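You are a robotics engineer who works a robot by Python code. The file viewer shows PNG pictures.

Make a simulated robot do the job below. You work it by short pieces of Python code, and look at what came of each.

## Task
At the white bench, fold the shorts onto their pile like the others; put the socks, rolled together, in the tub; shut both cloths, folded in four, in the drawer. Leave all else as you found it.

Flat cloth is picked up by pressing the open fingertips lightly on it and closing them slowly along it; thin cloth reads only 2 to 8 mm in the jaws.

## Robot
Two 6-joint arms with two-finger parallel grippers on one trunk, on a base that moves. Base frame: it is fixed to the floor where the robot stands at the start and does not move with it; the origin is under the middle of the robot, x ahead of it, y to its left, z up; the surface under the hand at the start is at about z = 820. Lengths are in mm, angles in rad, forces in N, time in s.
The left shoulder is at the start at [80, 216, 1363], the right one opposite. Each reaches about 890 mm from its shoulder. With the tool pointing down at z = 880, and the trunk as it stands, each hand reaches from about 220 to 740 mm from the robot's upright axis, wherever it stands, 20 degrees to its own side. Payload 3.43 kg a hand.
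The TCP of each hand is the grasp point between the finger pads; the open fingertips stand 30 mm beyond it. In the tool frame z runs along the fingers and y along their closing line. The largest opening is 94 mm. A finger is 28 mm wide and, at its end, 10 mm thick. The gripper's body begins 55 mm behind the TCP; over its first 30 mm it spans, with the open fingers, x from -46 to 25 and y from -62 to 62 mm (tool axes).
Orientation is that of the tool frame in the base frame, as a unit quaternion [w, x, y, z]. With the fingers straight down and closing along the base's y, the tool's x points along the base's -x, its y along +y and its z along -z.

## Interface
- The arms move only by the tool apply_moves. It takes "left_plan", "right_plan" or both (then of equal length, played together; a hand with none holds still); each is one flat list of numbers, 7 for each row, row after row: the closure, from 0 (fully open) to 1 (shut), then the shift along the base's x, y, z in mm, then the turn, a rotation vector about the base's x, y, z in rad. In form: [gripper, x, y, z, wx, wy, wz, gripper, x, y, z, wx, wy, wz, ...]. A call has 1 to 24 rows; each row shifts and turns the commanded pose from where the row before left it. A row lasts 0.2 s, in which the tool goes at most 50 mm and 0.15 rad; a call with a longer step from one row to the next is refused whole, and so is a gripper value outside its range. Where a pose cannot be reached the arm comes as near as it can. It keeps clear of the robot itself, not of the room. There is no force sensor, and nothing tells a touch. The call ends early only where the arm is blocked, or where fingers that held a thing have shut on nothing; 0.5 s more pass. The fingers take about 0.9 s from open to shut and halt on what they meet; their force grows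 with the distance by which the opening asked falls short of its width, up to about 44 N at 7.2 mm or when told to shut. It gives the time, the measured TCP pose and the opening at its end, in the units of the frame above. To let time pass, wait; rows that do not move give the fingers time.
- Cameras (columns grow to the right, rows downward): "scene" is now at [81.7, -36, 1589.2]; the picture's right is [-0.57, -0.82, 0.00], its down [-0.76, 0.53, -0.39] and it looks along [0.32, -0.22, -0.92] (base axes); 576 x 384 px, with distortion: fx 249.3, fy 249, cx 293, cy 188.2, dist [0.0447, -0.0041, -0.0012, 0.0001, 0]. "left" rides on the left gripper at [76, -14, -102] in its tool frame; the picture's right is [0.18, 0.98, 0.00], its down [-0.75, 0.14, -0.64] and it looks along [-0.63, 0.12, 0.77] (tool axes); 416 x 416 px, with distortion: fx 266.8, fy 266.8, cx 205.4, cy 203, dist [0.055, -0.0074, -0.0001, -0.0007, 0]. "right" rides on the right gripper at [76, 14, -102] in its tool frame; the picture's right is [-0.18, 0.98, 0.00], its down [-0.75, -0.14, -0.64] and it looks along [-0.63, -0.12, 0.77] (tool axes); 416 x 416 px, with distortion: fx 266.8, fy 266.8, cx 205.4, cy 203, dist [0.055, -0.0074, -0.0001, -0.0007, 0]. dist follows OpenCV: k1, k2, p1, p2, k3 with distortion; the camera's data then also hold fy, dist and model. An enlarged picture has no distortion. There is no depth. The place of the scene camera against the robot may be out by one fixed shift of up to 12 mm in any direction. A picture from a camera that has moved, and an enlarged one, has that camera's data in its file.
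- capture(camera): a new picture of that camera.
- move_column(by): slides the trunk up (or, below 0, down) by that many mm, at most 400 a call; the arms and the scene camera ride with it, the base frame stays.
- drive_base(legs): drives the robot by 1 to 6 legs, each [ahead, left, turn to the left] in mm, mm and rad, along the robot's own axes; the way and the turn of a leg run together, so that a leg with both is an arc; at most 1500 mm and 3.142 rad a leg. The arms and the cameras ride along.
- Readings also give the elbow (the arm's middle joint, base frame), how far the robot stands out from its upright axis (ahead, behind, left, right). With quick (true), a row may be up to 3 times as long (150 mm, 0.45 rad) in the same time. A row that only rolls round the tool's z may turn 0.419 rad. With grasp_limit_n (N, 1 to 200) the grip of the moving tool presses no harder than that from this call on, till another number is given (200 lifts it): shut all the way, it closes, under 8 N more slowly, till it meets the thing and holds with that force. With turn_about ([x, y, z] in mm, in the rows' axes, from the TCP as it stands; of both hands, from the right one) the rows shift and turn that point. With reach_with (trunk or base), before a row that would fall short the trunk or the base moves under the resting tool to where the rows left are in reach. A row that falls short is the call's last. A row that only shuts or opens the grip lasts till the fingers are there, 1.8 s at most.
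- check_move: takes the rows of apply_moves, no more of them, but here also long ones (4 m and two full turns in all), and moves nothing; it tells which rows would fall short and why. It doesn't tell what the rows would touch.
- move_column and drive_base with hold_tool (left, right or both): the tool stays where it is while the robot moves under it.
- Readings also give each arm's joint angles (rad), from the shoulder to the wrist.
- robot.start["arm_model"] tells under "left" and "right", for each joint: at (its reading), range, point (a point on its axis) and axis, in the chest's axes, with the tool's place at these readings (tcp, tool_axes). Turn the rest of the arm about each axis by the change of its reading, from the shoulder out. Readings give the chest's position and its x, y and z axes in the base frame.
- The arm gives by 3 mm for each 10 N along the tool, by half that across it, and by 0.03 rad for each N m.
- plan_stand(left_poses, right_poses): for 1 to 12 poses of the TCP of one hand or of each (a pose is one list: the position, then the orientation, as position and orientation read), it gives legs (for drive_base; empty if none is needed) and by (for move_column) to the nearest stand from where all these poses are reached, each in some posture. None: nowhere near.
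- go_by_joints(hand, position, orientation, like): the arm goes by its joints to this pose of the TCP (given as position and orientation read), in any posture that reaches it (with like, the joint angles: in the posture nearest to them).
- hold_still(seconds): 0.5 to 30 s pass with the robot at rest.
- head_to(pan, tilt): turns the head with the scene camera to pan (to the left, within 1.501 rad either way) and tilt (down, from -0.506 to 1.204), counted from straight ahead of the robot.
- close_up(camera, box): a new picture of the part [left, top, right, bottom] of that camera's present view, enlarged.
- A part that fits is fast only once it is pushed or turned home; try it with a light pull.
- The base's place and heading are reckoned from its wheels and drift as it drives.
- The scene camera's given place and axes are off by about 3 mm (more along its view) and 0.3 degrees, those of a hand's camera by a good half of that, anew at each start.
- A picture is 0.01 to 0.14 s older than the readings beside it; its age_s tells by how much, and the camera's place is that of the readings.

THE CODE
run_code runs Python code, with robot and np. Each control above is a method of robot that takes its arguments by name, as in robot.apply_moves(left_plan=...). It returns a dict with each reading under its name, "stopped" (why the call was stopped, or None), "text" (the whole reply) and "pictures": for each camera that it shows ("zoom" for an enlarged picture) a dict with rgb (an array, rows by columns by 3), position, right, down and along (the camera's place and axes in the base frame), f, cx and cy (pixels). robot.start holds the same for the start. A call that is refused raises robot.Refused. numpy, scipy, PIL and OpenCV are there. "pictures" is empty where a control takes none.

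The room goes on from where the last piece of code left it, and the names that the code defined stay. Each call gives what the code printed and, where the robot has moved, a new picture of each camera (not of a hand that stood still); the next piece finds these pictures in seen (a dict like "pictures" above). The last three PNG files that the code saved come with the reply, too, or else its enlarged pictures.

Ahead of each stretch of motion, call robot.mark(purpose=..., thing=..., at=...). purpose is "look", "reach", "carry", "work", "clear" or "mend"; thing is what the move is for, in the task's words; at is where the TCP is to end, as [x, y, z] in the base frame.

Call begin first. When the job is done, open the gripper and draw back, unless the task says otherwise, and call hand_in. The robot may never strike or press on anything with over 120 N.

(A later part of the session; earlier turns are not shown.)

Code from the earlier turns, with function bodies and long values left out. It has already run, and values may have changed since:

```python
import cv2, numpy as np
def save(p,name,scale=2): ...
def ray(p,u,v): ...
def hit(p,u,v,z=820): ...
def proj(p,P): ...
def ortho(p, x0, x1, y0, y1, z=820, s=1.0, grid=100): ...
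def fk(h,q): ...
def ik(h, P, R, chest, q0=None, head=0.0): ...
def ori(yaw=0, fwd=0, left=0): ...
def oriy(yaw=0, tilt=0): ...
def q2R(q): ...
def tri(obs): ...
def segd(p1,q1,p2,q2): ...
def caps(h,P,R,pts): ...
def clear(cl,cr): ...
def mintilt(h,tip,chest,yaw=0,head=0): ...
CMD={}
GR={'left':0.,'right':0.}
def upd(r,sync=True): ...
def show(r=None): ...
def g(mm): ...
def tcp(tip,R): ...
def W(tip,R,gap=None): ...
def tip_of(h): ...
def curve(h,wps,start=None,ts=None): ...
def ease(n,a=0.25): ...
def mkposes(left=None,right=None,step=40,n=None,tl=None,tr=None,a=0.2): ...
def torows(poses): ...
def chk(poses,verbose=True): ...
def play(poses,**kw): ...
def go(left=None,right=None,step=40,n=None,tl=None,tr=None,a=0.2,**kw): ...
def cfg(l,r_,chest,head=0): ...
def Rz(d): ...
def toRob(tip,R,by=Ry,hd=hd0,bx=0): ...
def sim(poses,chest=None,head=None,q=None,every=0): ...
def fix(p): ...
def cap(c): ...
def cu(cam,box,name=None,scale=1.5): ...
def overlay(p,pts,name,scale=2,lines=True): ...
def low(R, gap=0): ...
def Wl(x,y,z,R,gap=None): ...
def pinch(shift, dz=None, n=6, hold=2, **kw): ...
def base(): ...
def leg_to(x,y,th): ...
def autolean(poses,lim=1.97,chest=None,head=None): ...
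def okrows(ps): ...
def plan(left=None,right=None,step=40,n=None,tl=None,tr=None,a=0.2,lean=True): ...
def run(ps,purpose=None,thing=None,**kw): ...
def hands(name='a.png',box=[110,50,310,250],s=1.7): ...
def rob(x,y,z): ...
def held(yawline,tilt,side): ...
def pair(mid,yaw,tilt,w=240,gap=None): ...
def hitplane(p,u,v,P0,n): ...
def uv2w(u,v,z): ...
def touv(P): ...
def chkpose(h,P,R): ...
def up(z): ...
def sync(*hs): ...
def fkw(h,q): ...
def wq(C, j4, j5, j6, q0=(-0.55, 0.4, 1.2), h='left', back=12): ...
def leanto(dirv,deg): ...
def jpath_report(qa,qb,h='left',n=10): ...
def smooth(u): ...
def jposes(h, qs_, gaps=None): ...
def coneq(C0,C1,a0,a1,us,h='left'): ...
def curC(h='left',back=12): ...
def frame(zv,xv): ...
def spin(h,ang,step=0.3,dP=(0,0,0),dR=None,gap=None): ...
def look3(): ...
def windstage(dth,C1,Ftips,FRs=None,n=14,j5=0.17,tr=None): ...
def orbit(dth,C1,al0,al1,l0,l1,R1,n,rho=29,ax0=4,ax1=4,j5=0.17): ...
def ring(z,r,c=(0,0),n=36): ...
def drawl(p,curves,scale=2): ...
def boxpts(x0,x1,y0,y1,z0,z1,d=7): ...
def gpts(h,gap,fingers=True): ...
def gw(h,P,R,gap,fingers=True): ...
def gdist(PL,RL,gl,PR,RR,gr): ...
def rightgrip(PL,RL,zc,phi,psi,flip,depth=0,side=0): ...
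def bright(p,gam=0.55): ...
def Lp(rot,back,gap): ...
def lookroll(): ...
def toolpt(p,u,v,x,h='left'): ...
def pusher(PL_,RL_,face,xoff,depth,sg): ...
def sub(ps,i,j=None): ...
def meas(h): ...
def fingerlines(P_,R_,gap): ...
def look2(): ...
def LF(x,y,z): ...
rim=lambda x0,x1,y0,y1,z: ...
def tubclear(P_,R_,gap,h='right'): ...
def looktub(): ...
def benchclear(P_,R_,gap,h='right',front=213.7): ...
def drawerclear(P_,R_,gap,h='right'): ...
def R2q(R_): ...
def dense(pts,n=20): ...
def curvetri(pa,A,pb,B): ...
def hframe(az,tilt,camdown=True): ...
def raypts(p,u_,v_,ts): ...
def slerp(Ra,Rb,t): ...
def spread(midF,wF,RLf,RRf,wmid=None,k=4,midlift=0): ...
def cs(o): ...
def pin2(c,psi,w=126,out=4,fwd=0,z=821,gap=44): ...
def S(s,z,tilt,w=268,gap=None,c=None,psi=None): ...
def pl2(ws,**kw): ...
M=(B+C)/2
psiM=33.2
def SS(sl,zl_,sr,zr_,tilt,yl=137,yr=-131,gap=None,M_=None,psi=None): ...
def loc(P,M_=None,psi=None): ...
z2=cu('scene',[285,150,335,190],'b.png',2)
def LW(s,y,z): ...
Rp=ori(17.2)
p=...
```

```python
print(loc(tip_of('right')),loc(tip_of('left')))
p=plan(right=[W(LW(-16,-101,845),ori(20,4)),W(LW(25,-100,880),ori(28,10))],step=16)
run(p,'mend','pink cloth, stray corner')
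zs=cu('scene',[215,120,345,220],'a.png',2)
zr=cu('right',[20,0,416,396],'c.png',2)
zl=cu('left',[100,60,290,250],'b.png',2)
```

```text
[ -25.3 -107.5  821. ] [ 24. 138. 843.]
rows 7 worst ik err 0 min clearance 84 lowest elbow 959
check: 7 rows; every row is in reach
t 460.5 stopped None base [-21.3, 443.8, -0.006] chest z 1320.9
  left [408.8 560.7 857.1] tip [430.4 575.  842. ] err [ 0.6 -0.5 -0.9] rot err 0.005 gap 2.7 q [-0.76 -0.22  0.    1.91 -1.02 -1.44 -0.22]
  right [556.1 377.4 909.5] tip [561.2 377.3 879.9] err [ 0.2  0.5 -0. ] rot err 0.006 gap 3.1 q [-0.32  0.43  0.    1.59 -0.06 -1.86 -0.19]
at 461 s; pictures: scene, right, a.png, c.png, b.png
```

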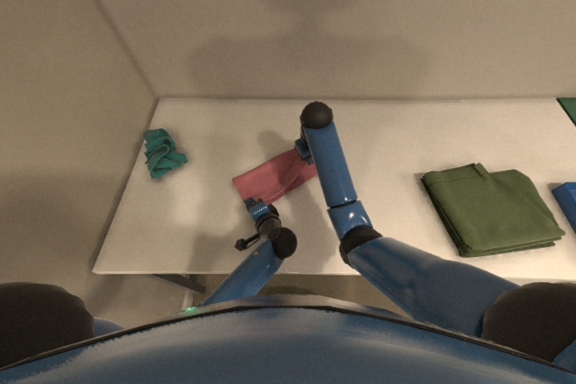

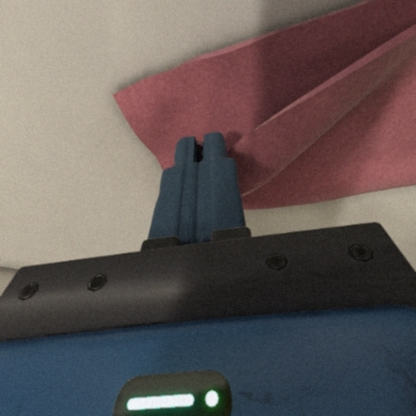

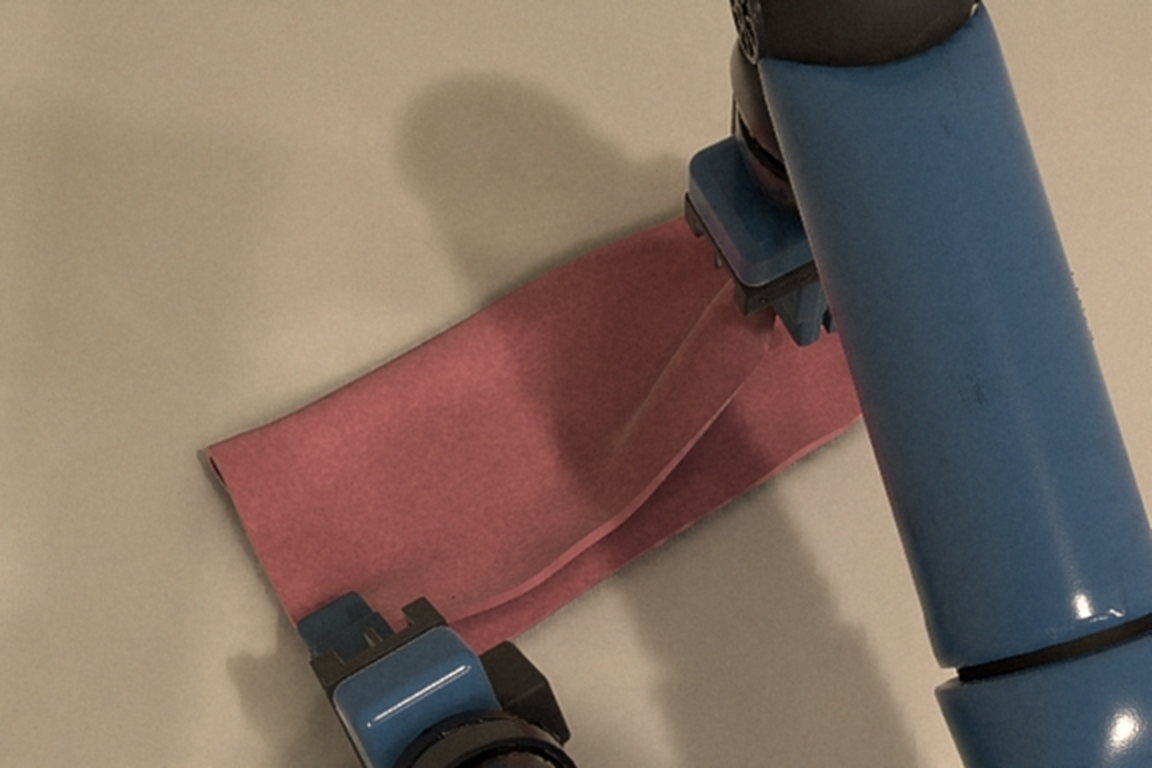

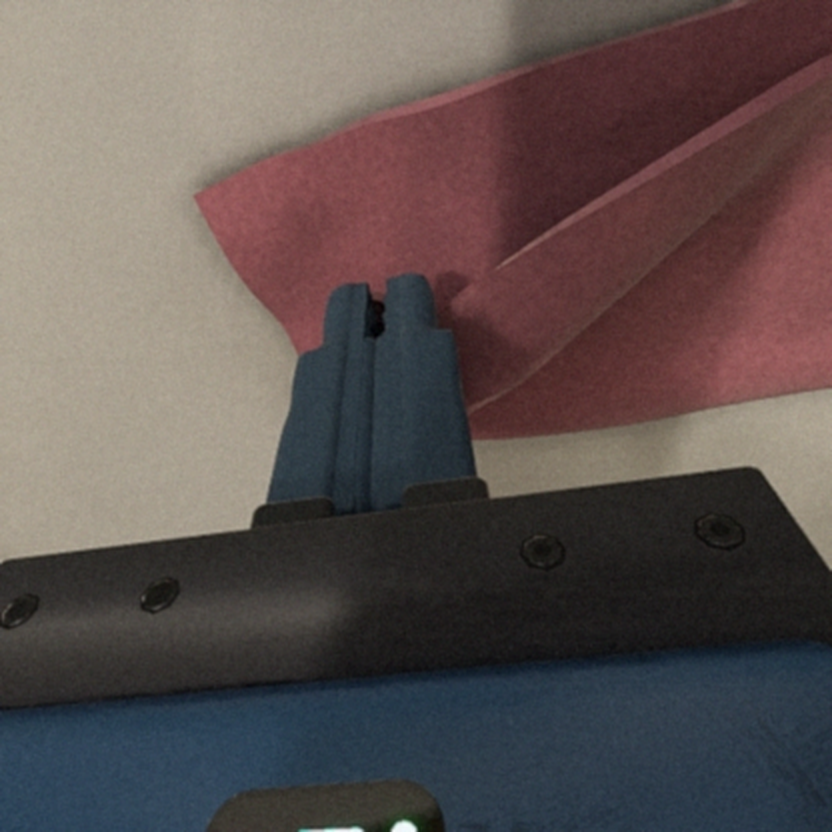

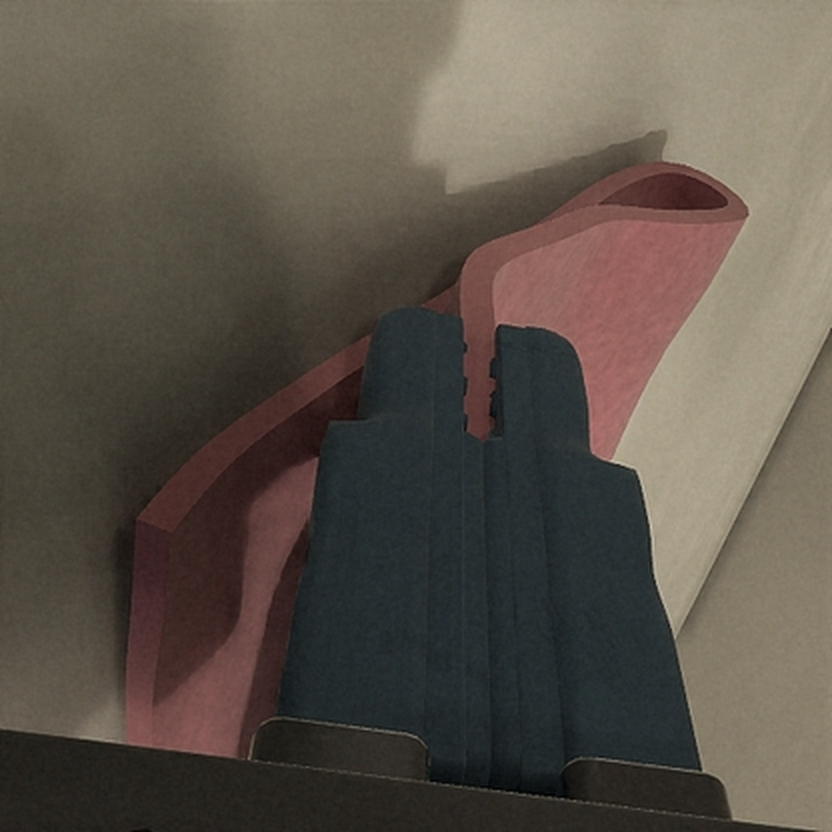

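```python
B=hit(zl,152/2,524/2,822); C=hit(zr,196/2,196/2,822)
print('B',loc(B),'C',loc(C),np.linalg.norm(B-C))
print('lower edge',[loc(hit(zr,u/2,v/2,822)) for u,v in((370,118),(560,58),(740,3))],[loc(hit(zs,u/2,v/2,822)) for u,v in((490,650),(600,585),(750,490))])
print('fold',[loc(hit(zs,u/2,v/2,836)) for u,v in((208,448),(400,355),(560,265),(680,218))],[loc(hit(zr,u/2,v/2,836)) for u,v in((480,438),(650,420),(830,390))])
print('right side',[loc(hit(zr,u/2,v/2,822)) for u,v in((245,285),(300,350))])
```

```text
B [-11.1 129.6 822. ] C [   2.6 -161.9  822. ] 291.82205857293764
lower edge [array([ -6. , -99.7, 822. ]), array([ -7.6, -46.4, 822. ]), array([ -8.5,  -3.5, 822. ])] [array([-15.1,  84.7, 822. ]), array([-14.4,  29.5, 822. ]), array([-10.7, -51. , 822. ])]
fold [array([131. , 140.3, 836. ]), array([127.9,  45.8, 836. ]), array([131.4, -41.1, 836. ]), array([ 123.8, -102.8,  836. ])] [array([127.2, -89.8, 836. ]), array([130.2, -20.5, 836. ]), array([126.5,  43.1, 836. ])]
right side [array([  38.1, -162.1,  822. ]), array([  72.7, -154.5,  822. ])]
at 461 s; pictures: none, as the robot has not moved
```

```python
def L2(l,r,tl_,fr): return (W(LW(*l),held(psiM,tl_,'left')),W(LW(*r),Rz(psiM)@ori(0,fr)))
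ws=[L2((70,128,905),(80,-106,930),54,16),L2((135,121,950),(138,-112,962),48,20),L2((72,119,925),(65,-117,935),52,20),L2((34,119,878),(22,-120,884),57,12),L2((18,119,845),(4,-122,842),60,3)]
ts=[0.2,0.43,0.66,0.86,1]
p=pl2(ws,tl=ts,tr=ts,step=20)
sim(p,every=3)
for i in range(0,len(p['left']),2):
    a=p['left'][i];b=p['right'][i]; ta=a[0]+30*a[1][:,2]; tb=b[0]+30*b[1][:,2]
    print(i,loc(ta),loc(tb),round(np.linalg.norm(ta-tb)))
```

```text
0 [0.0, 0.0] 84 [-0.76 -0.22  1.92 -1.01 -1.44 -0.23] [-0.32  0.43  1.59 -0.05 -1.85 -0.19]
3 [0.0, 0.0] 89 [-0.67 -0.18  2.02 -0.93 -1.46 -0.4 ] [-0.3   0.5   1.57  0.02 -1.85 -0.23]
6 [0.0, 0.0] 98 [-0.5  -0.05  2.09 -0.77 -1.52 -0.66] [-0.29  0.61  1.46  0.09 -1.79 -0.26]
9 [0.0, 0.0] 106 [-0.38  0.07  2.08 -0.66 -1.58 -0.82] [-0.3   0.7   1.36  0.1  -1.72 -0.26]
12 [0.0, 0.0] 101 [-0.53 -0.03  2.11 -0.77 -1.57 -0.67] [-0.26  0.53  1.59  0.11 -1.79 -0.29]
15 [0.0, 0.0] 93 [-0.67 -0.12  2.05 -0.9  -1.53 -0.47] [-0.23  0.44  1.64  0.09 -1.84 -0.32]
18 [0.0, 0.0] 83 [-0.77 -0.17  1.93 -0.99 -1.49 -0.27] [-0.23  0.43  1.54  0.04 -1.85 -0.34]
21 [0.0, 0.0] 79 [-0.8  -0.17  1.88 -1.02 -1.48 -0.21] [-0.24  0.44  1.46  0.02 -1.85 -0.34]
rows 22 worst ik err 0 min clearance 79 lowest elbow 957
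0 [ 25.3 137.6 845.3] [  26.8 -100.2  881.9] 241
2 [ 36.4 134.8 863.4] [  41.4 -101.8  896.9] 239
4 [ 59.9 129.8 894.5] [  69.1 -104.8  921.9] 236
6 [ 94.  124.9 923.9] [ 102.7 -108.4  943.7] 234
8 [130.6 121.4 947.4] [ 134.3 -111.6  960.2] 233
10 [124.4 120.6 946.7] [ 125.6 -112.8  958.4] 234
12 [ 85.2 119.3 932.1] [  80.2 -115.9  942.6] 236
14 [ 57.5 118.9 911.7] [  48.5 -118.1  920.9] 237
16 [ 36.8 119.  882.6] [  25.2 -119.7  889.4] 239
18 [ 23.6 119.  858.7] [  10.3 -121.2  860.1] 241
20 [ 18.5 119.  846.5] [   4.6 -121.9  844.1] 241
at 461 s; pictures: none, as the robot has not moved
```

```python
run(p,'mend','pink cloth, first fold')
zs=cu('scene',[215,120,345,220],'a.png',2)
zr=cu('right',[20,0,416,396],'c.png',2)
zl=cu('left',[100,60,290,250],'b.png',2)
```

```text
rows 22 worst ik err 0 min clearance 79 lowest elbow 957
check: 22 rows; every row is in reach
t 465.5 stopped None base [-21.3, 443.8, -0.006] chest z 1320.9
  left [414.2 542.  858.6] tip [435.8 556.3 843.5] err [ 0.6 -0.1 -1.4] rot err 0.007 gap 2.7 q [-0.8  -0.17  0.    1.87 -1.02 -1.48 -0.2 ]
  right [554.2 346.9 871.1] tip [555.5 347.9 841.1] err [-0.1  0.8 -0.9] rot err 0.004 gap 2.3 q [-0.24  0.44  0.    1.46  0.02 -1.85 -0.34]
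at 466 s; pictures: scene, right, left, a.png, c.png, b.png
```

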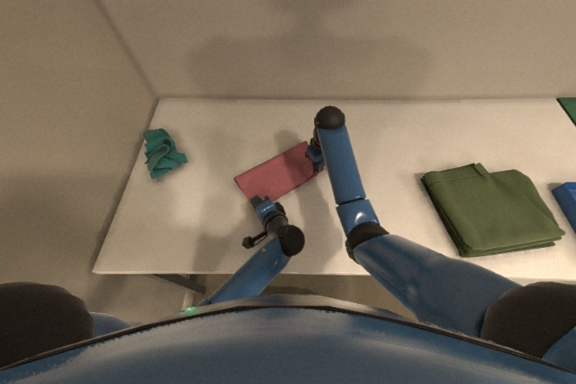

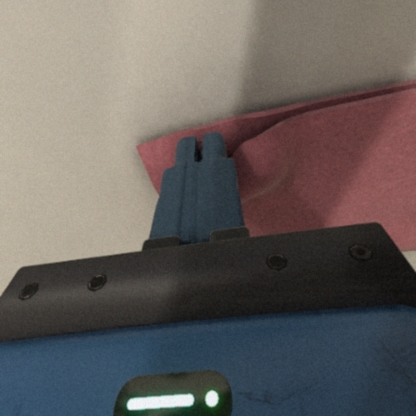

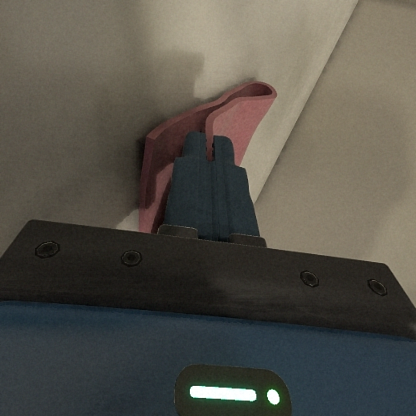

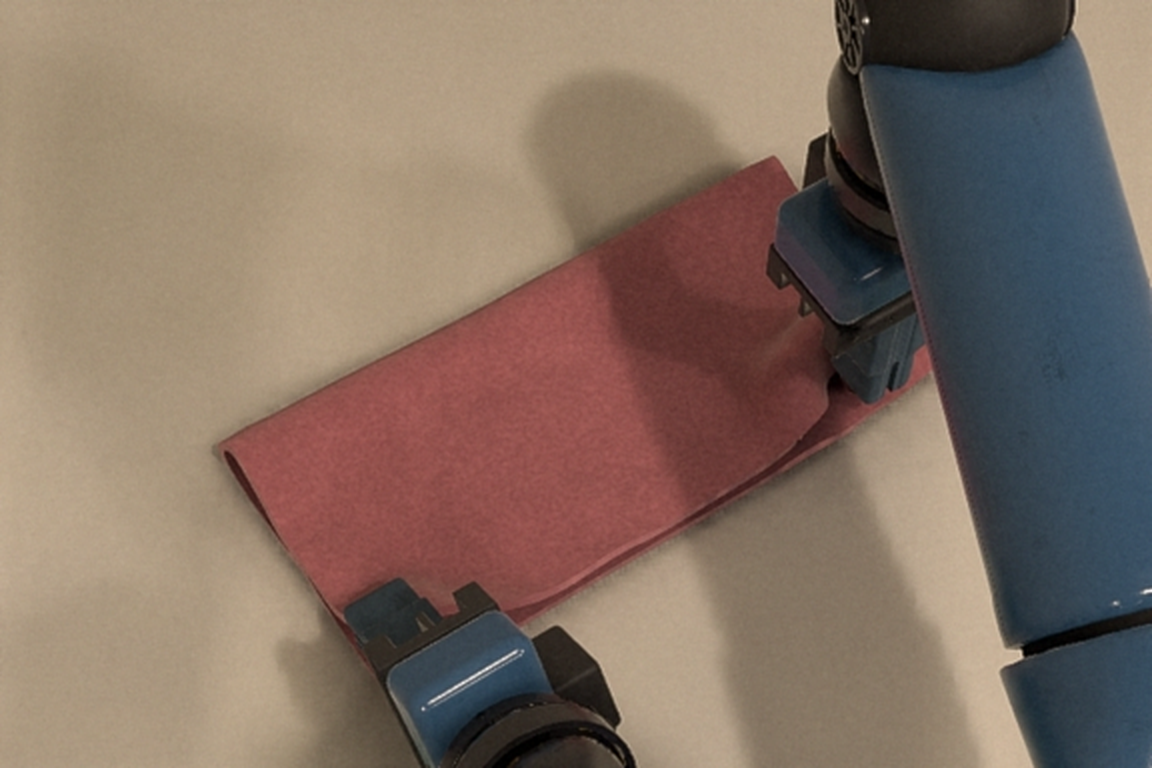

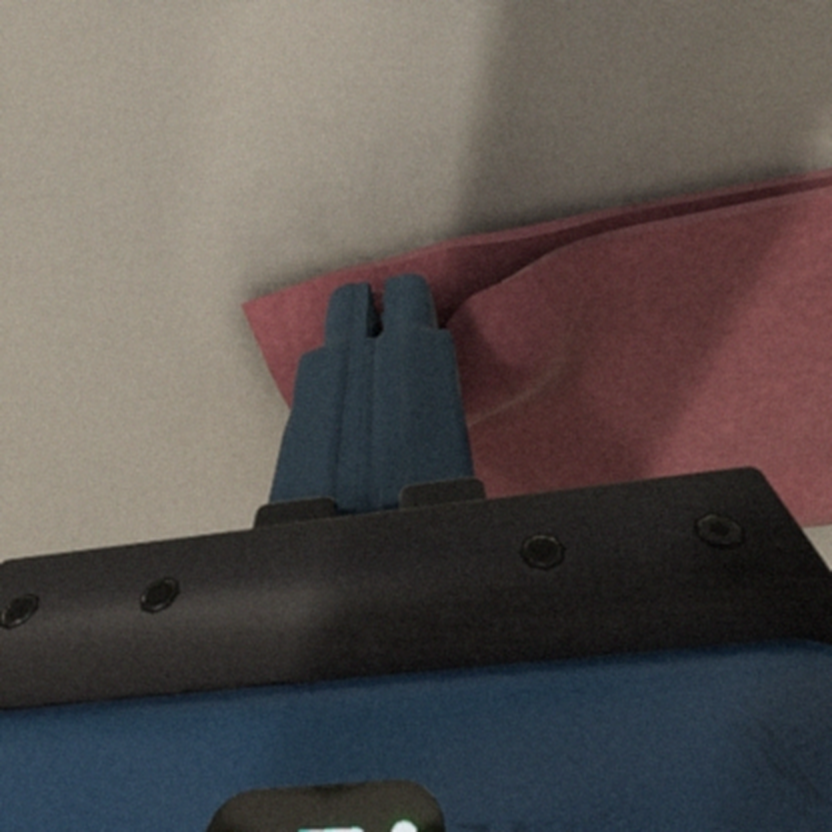

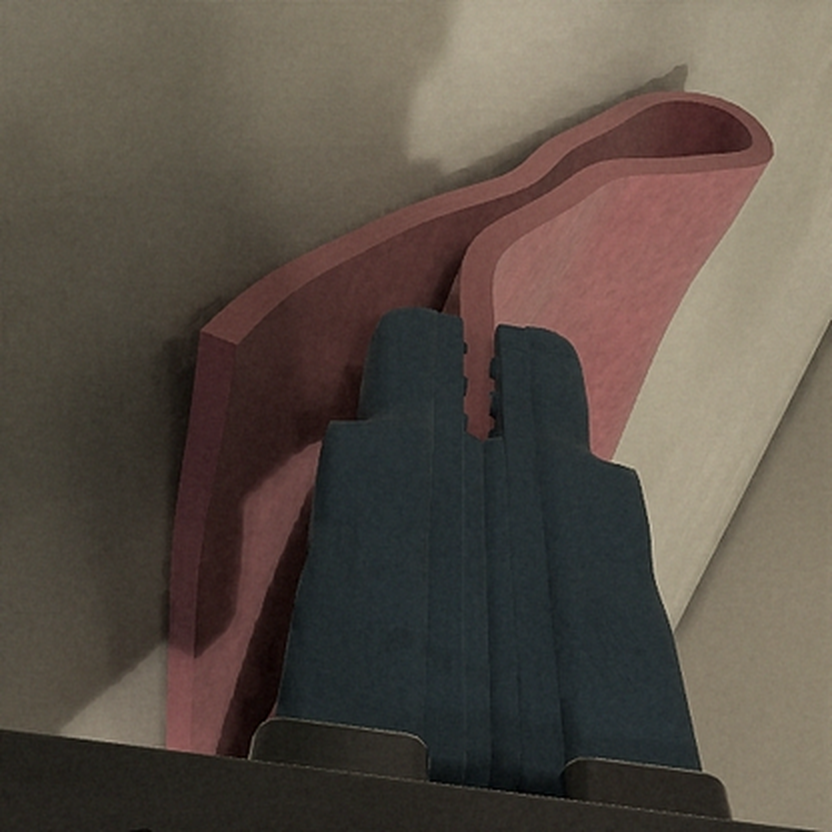

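```python
RLh=held(psiM,60,'left'); RRh=Rz(psiM)@ori(0,2)
def seq(h,ws):
    return [(w[0],w[1],(GR[h] if w[2] is None else g(w[2]))) for w in ws]
pl1=seq('left',[W(LW(15,120,843),RLh),W(LW(14,120,843),RLh),W(LW(14,120,843),RLh,14),W(LW(13,120,843),RLh,18),W(LW(4,120,844),RLh,18),W(LW(-12,120,848),RLh,20),W(LW(-26,120,858),held(psiM,56,'left'),24),W(LW(-32,118,874),held(psiM,50,'left'),30),W(LW(-32,116,884),held(psiM,46,'left'),34)])
pr1=seq('right',[W(LW(-1,-127,836),RRh),W(LW(-4,-131,832),RRh),W(LW(-4,-133,831),RRh,16),W(LW(-4,-138,831),RRh,30),W(LW(-4,-141,832),RRh,38),W(LW(-4,-142,840),RRh,40),W(LW(-4,-140,856),RRh,40),W(LW(-2,-136,874),Rz(psiM)@ori(0,5),40),W(LW(0,-132,884),Rz(psiM)@ori(0,8),40)])
p={'left':pl1,'right':pr1}
run(p,'clear','pink cloth')
zs=cu('scene',[215,120,345,220],'a.png',2)
zr=cu('right',[20,0,416,396],'c.png',2)
zl=cu('left',[100,60,290,250],'b.png',2)
```

```text
rows 9 worst ik err 0 min clearance 61 lowest elbow 957
check: 9 rows; every row is in reach
t 467.9 stopped None base [-21.3, 443.8, -0.006] chest z 1320.9
  left [377.8 514.4 904. ] tip [395.8 526.2 883.1] err [ 0.7 -0.2 -0.8] rot err 0.006 gap 33.6 q [-0.85 -0.13  0.    2.1  -0.81 -1.76 -0.38]
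  right [553.7 335.1 912.8] tip [557.  337.4 883.1] err [-0.5  1.  -0.9] rot err 0.008 gap 41.2 q [-0.2   0.42  0.    1.62  0.06 -1.92 -0.36]
at 468 s; pictures: scene, right, left, a.png, c.png, b.png
```

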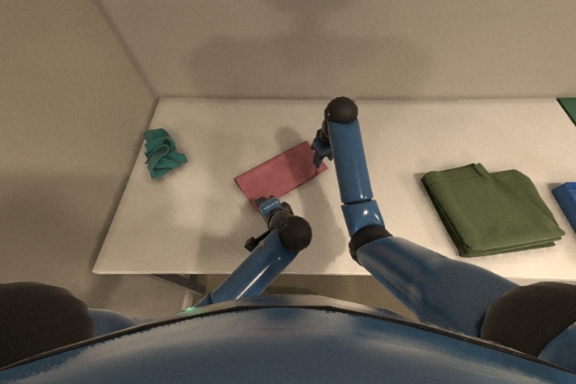

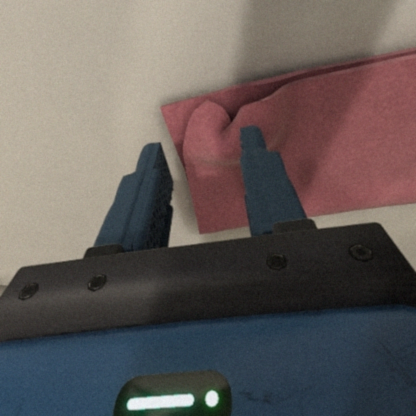

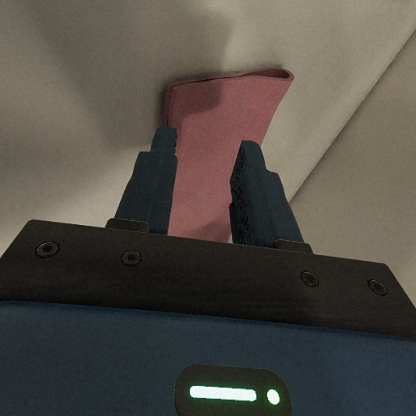

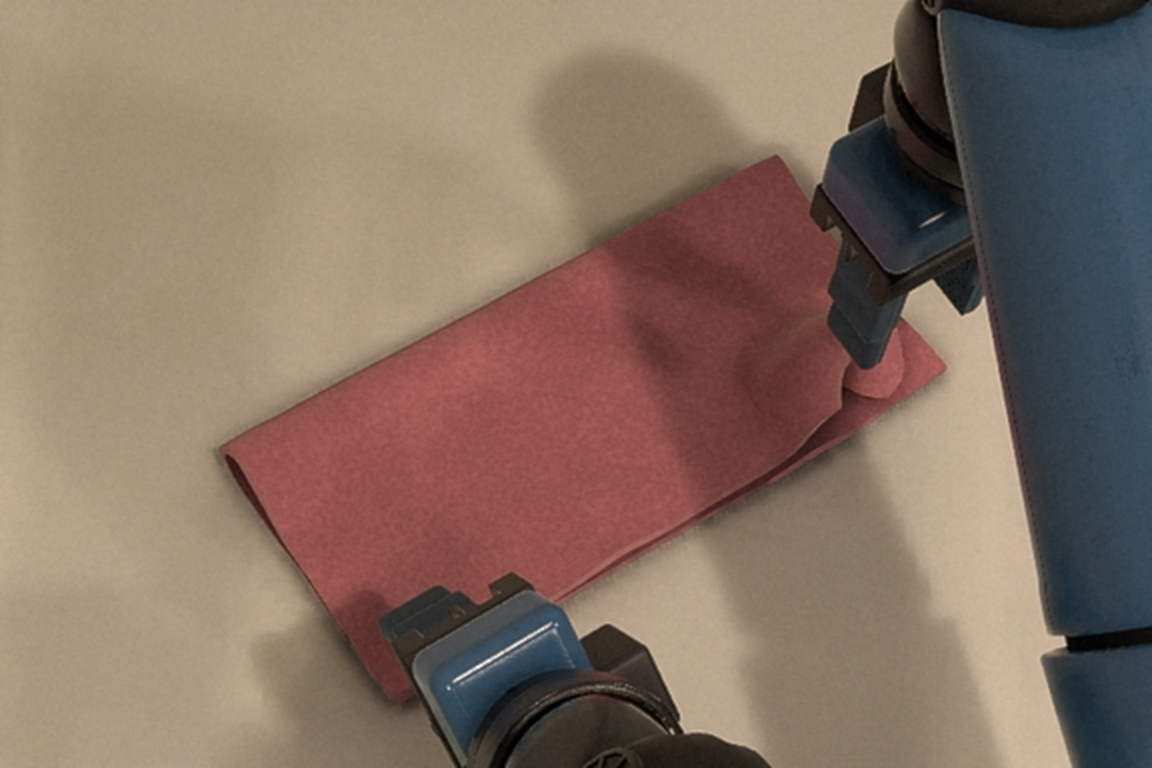

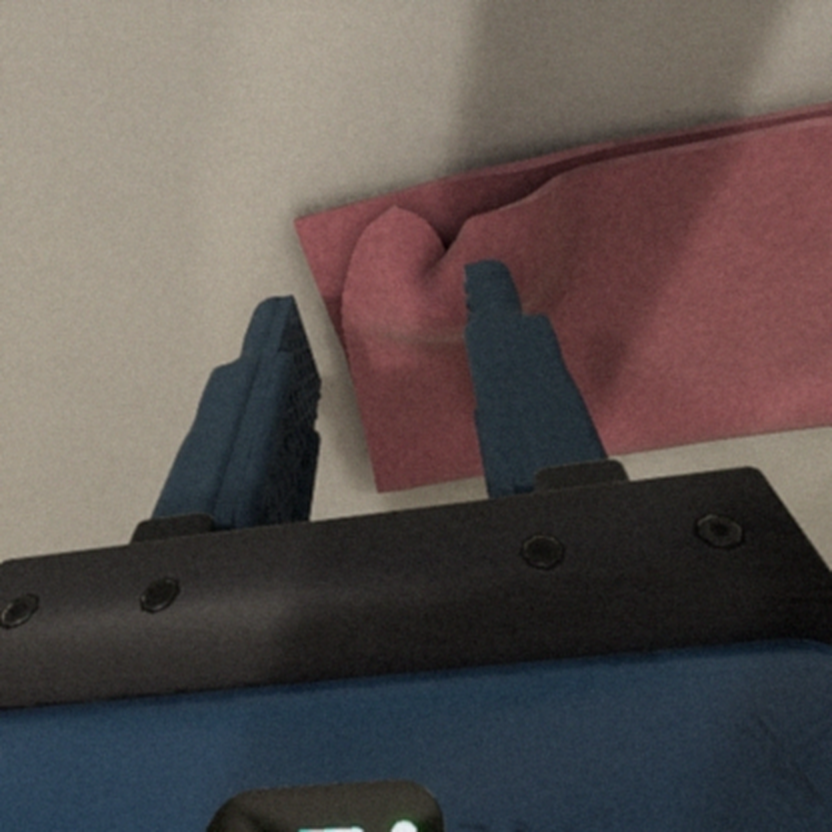

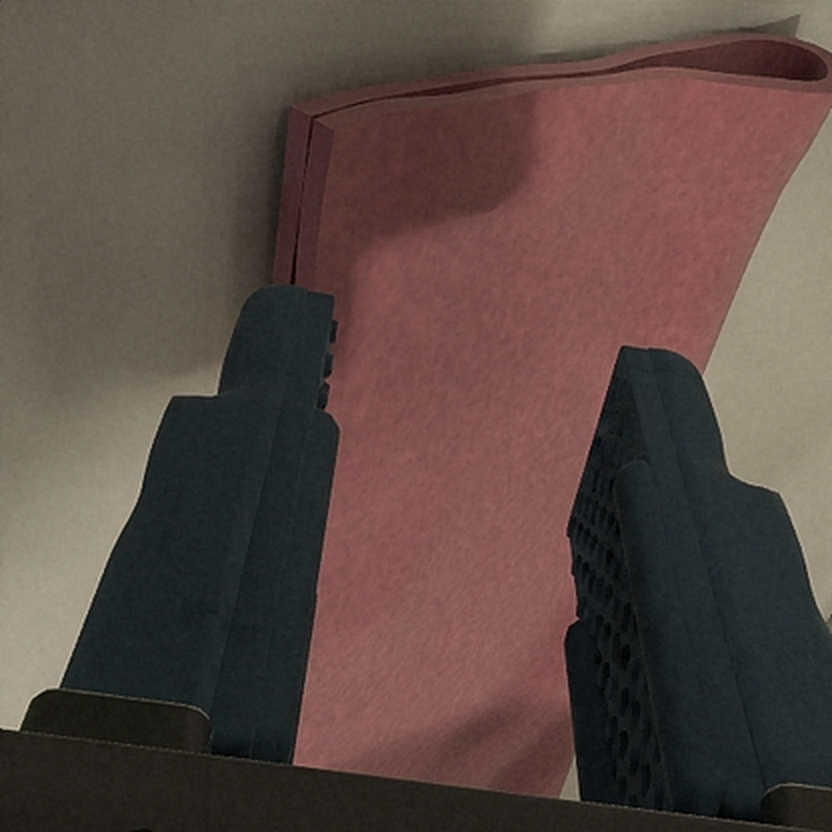

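```python
zs=cu('scene',[215,120,345,220],'a.png',2)
pts={'B':hit(zl,300/2,110/2,823),'Bs':hit(zs,392/2,703/2,823),'C':hit(zr,296/2,218/2,823),'Cs':hit(zs,946/2,368/2,823),'FL':hit(zs,223/2,448/2,836),'FR':hit(zs,777/2,156/2,836),'FRr':hit(zr,379/2,491/2,833),'Fm':hit(zs,520/2,290/2,834),'Fm2':hit(zr,830/2,425/2,830),'Nm':hit(zs,690/2,522/2,823),'Nm2':hit(zr,800/2,105/2,822)}
for k,v in pts.items(): print(k,loc(v),v.round(1))
```

```text
B [-10.6 132.7 823. ] [403.9 552.1 823. ]
Bs [-14.1 131.4 823. ] [401.7 549.1 823. ]
C [  -5.9 -159.8  823. ] [568.  309.9 823. ]
Cs [  -6.8 -162.2  823. ] [568.5 307.4 823. ]
FL [127.5 135.  836. ] [518.2 629.6 836. ]
FR [ 129.8 -162.5  836. ] [683. 382. 836.]
FRr [ 136.6 -160.4  833. ] [687.5 387.4 833. ]
Fm [130.8 -18.6 834. ] [605.  502.9 834. ]
Fm2 [136.2  51.8 830. ] [571.1 564.7 830. ]
Nm [-10.  -19.5 823. ] [487.7 425.1 823. ]
Nm2 [-10.2  -3.5 822. ] [478.8 438.3 822. ]
at 468 s; pictures: a.png
```

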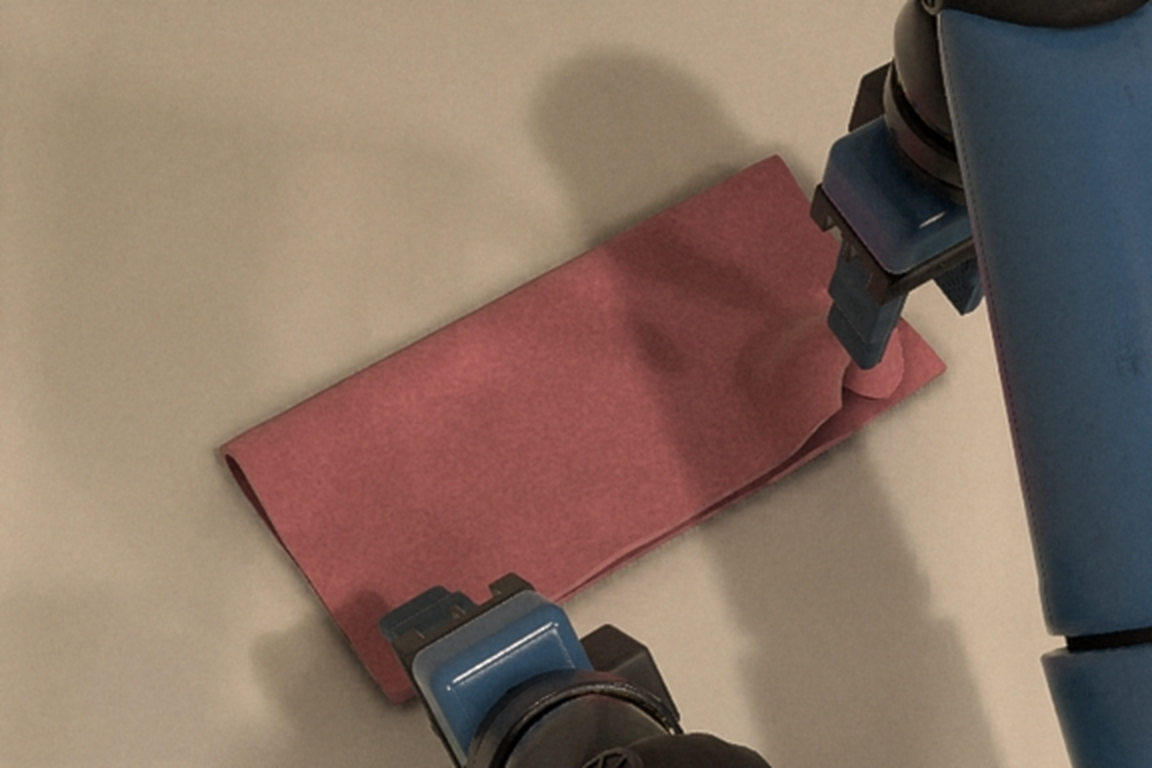

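```python
c2=LW(62,-18,0); psi2=psiM-90
lF,rF=pin2(c2,psi2,w=120,out=4,z=822.5,gap=48)
lU,rU=pin2(c2,psi2,w=120,out=4,z=858,gap=48)
p=plan(left=[W(LW(50,90,895),ori(-90,24),44),W(LW(112,15,882),ori(-135,7),48),lU,lF],right=[W(LW(1,-80,885),Rz(psiM)@ori(0,7),46),W(LW(1,-36,876),Rz(psiM)@ori(0,5),48),rU,rF],tl=[0.36,0.68,0.85,1],tr=[0.36,0.68,0.85,1],step=34)
sim(p,every=3); chk(p)
print([round(gdist(a[0],a[1],48,b[0],b[1],48)) for a,b in zip(p['left'],p['right'])])
```

```text
0 [0.0, 0.0] 77 [-0.84 -0.14  2.12 -0.8  -1.75 -0.4 ] [-0.2   0.42  1.63  0.06 -1.91 -0.36]
3 [0.0, 0.0] 104 [-0.7  -0.14  2.19 -0.64 -1.69 -0.64] [-0.23  0.41  1.64  0.05 -1.93 -0.34]
6 [0.0, 0.0] 78 [-0.45 -0.06  2.19 -0.32 -1.7  -1.07] [-0.28  0.4   1.67  0.04 -1.94 -0.29]
9 [0.0, 0.0] 41 [-0.28  0.12  2.05 -0.09 -1.81 -1.46] [-0.33  0.39  1.68  0.03 -1.96 -0.25]
12 [0.0, 0.0] 17 [-0.26  0.34  1.75 -0.03 -1.88 -1.87] [-0.38  0.38  1.68  0.02 -1.96 -0.2 ]
15 [0.0, 0.0] 28 [-0.26  0.54  1.39  0.   -1.88 -2.16] [-0.42  0.37  1.66  0.01 -1.95 -0.16]
18 [0.0, 0.0] 24 [-0.26  0.66  1.11  0.05 -1.81 -2.29] [-0.44  0.36  1.61  0.01 -1.9  -0.14]
21 [0.0, 0.0] 25 [-0.26  0.65  1.05  0.05 -1.74 -2.29] [-0.44  0.34  1.56  0.01 -1.83 -0.14]
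22 [0.0, 0.0] 25 [-0.26  0.65  1.04  0.05 -1.74 -2.29] [-0.44  0.34  1.56  0.01 -1.83 -0.14]
rows 23 worst ik err 0 min clearance 17 lowest elbow 957
check: 23 rows; every row is in reach
[140, 137, 132, 125, 116, 106, 96, 85, 72, 55, 37, 23, 21, 13, 7, 12, 18, 24, 24, 24, 24, 24, 24]
at 468 s; pictures: scene
```

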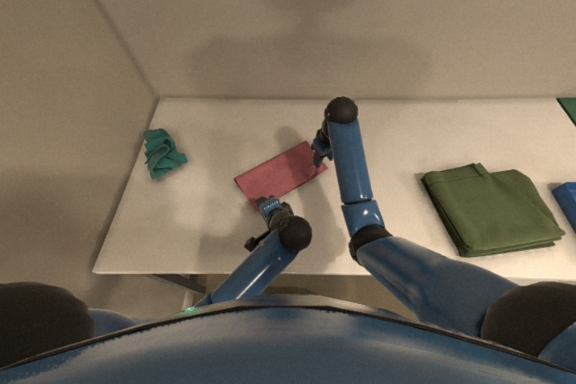

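```python
p=plan(left=[W(LW(70,105,895),ori(-92,20),44),W(LW(130,30,880),ori(-137,3),48),lU,lF],right=[W(LW(0,-95,885),Rz(psiM)@ori(0,6),46),W(LW(-3,-48,876),Rz(psiM)@ori(0,5),48),rU,rF],tl=[0.36,0.66,0.85,1],tr=[0.36,0.66,0.85,1],step=34)
d_=[round(gdist(a[0],a[1],48,b[0],b[1],48)) for a,b in zip(p['left'],p['right'])]; print(d_)
assert min(d_)>=18
run(p,'reach','pink cloth, middle')
zs=cu('scene',[215,120,345,220],'a.png',2)
zr=cu('right',[20,0,416,396],'c.png',2)
zl=cu('left',[0,0,400,400],'b.png',2)
```

```text
[140, 139, 138, 136, 133, 129, 123, 115, 104, 91, 77, 65, 59, 52, 43, 33, 27, 23, 24, 24, 24, 24, 24, 24]
rows 24 worst ik err 0 min clearance 24 lowest elbow 957
check: 24 rows; every row is in reach
t 473.1 stopped None base [-21.3, 443.8, -0.006] chest z 1321.2
  left [599.6 499.1 855.7] tip [598.  498.1 825.8] err [ 0.5 -0.6  2.3] rot err 0.007 gap 46.6 q [-0.26  0.66  0.    1.04  0.05 -1.74 -2.29]
  right [495.2 432.8 856.5] tip [497.  434.  826.6] err [0.  1.1 3.1] rot err 0.003 gap 47.2 q [-0.44  0.34  0.    1.56  0.01 -1.83 -0.13]
at 473 s; pictures: scene, right, left, a.png, c.png, b.png
```

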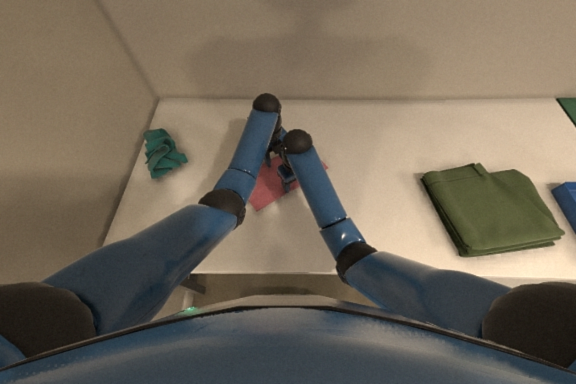

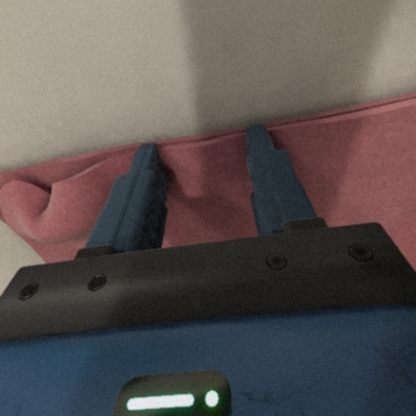

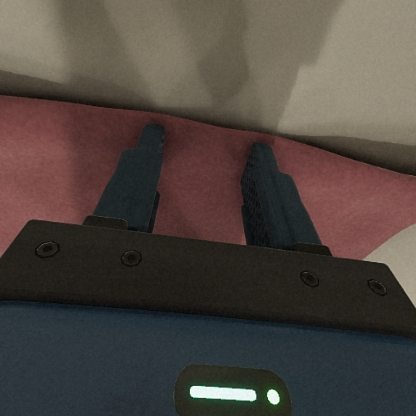

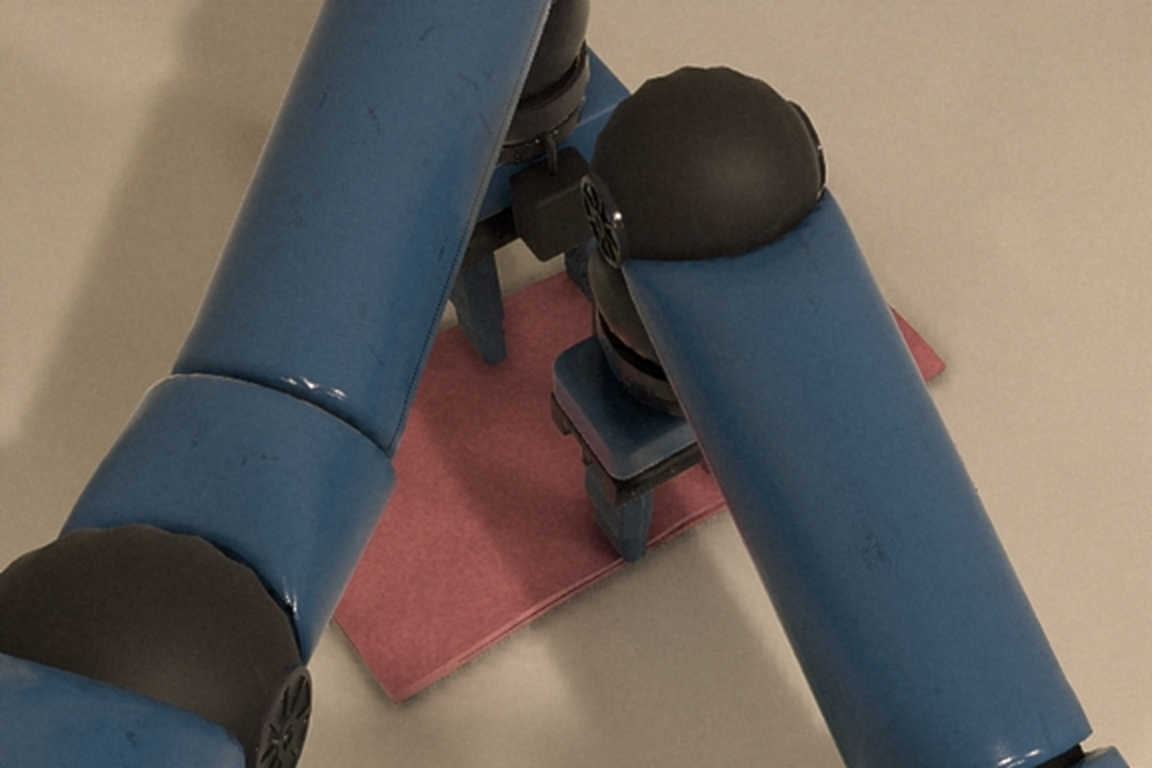

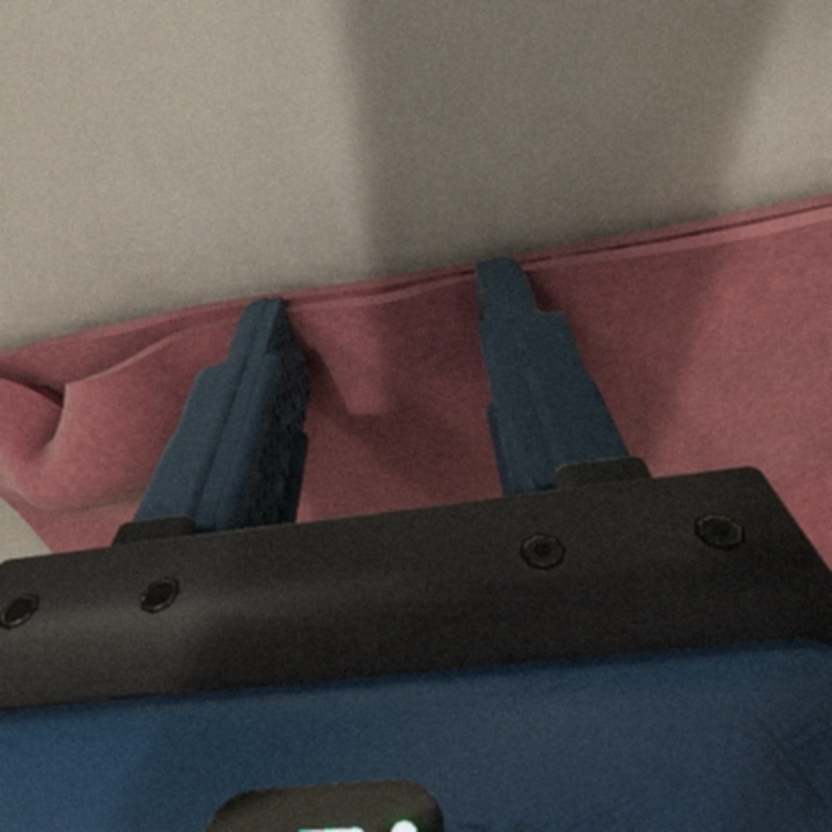

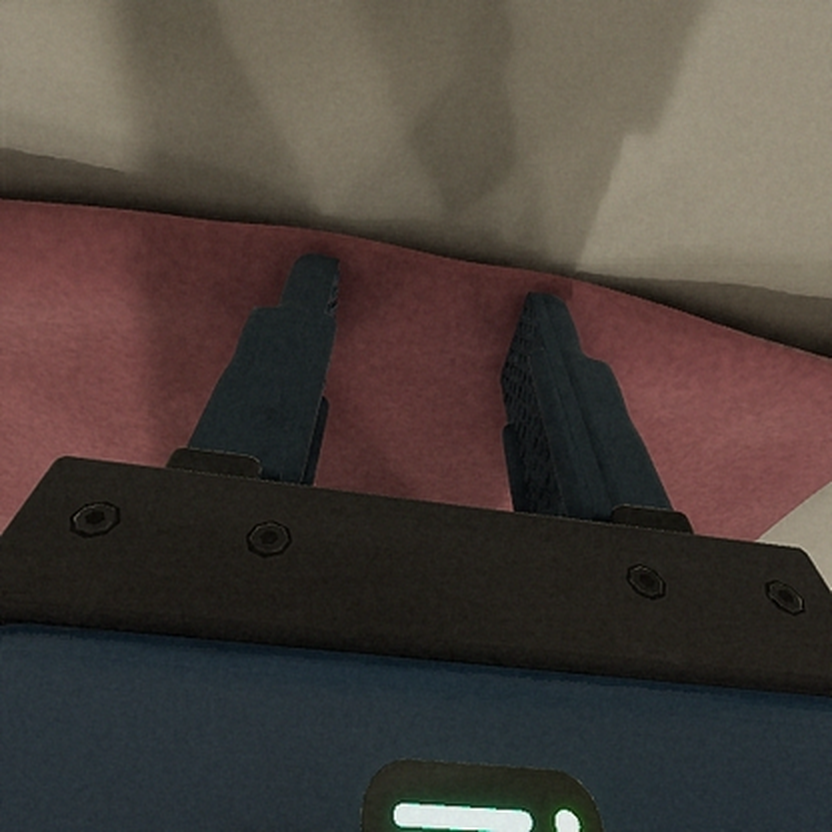

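```python
robot.mark(purpose='work',thing='pink cloth, second fold',at=[round(float(x)) for x in CMD['right'][0]])
pinch({'left':[0,0,0],'right':[0,0,0]},n=7,hold=3); show()
zs=cu('scene',[215,120,345,220],'a.png',2)
zr=cu('right',[100,40,320,260],'c.png',2)
zl=cu('left',[100,40,320,260],'b.png',2)
```

```text
t 476.1 stopped None base [-21.3, 443.8, -0.006] chest z 1320.9
  left [599.9 498.5 856.3] tip [598.3 497.3 826.4] err [ 0.8 -1.2  2.9] rot err 0.006 gap 8.4 q [-0.26  0.66  0.    1.04  0.05 -1.74 -2.28]
  right [496.  433.  857.9] tip [497.9 434.2 828. ] err [0.8 1.3 4.5] rot err 0.005 gap 8.8 q [-0.44  0.35  0.    1.56  0.01 -1.83 -0.14]
at 476 s; pictures: scene, right, left, a.png, c.png, b.png
```

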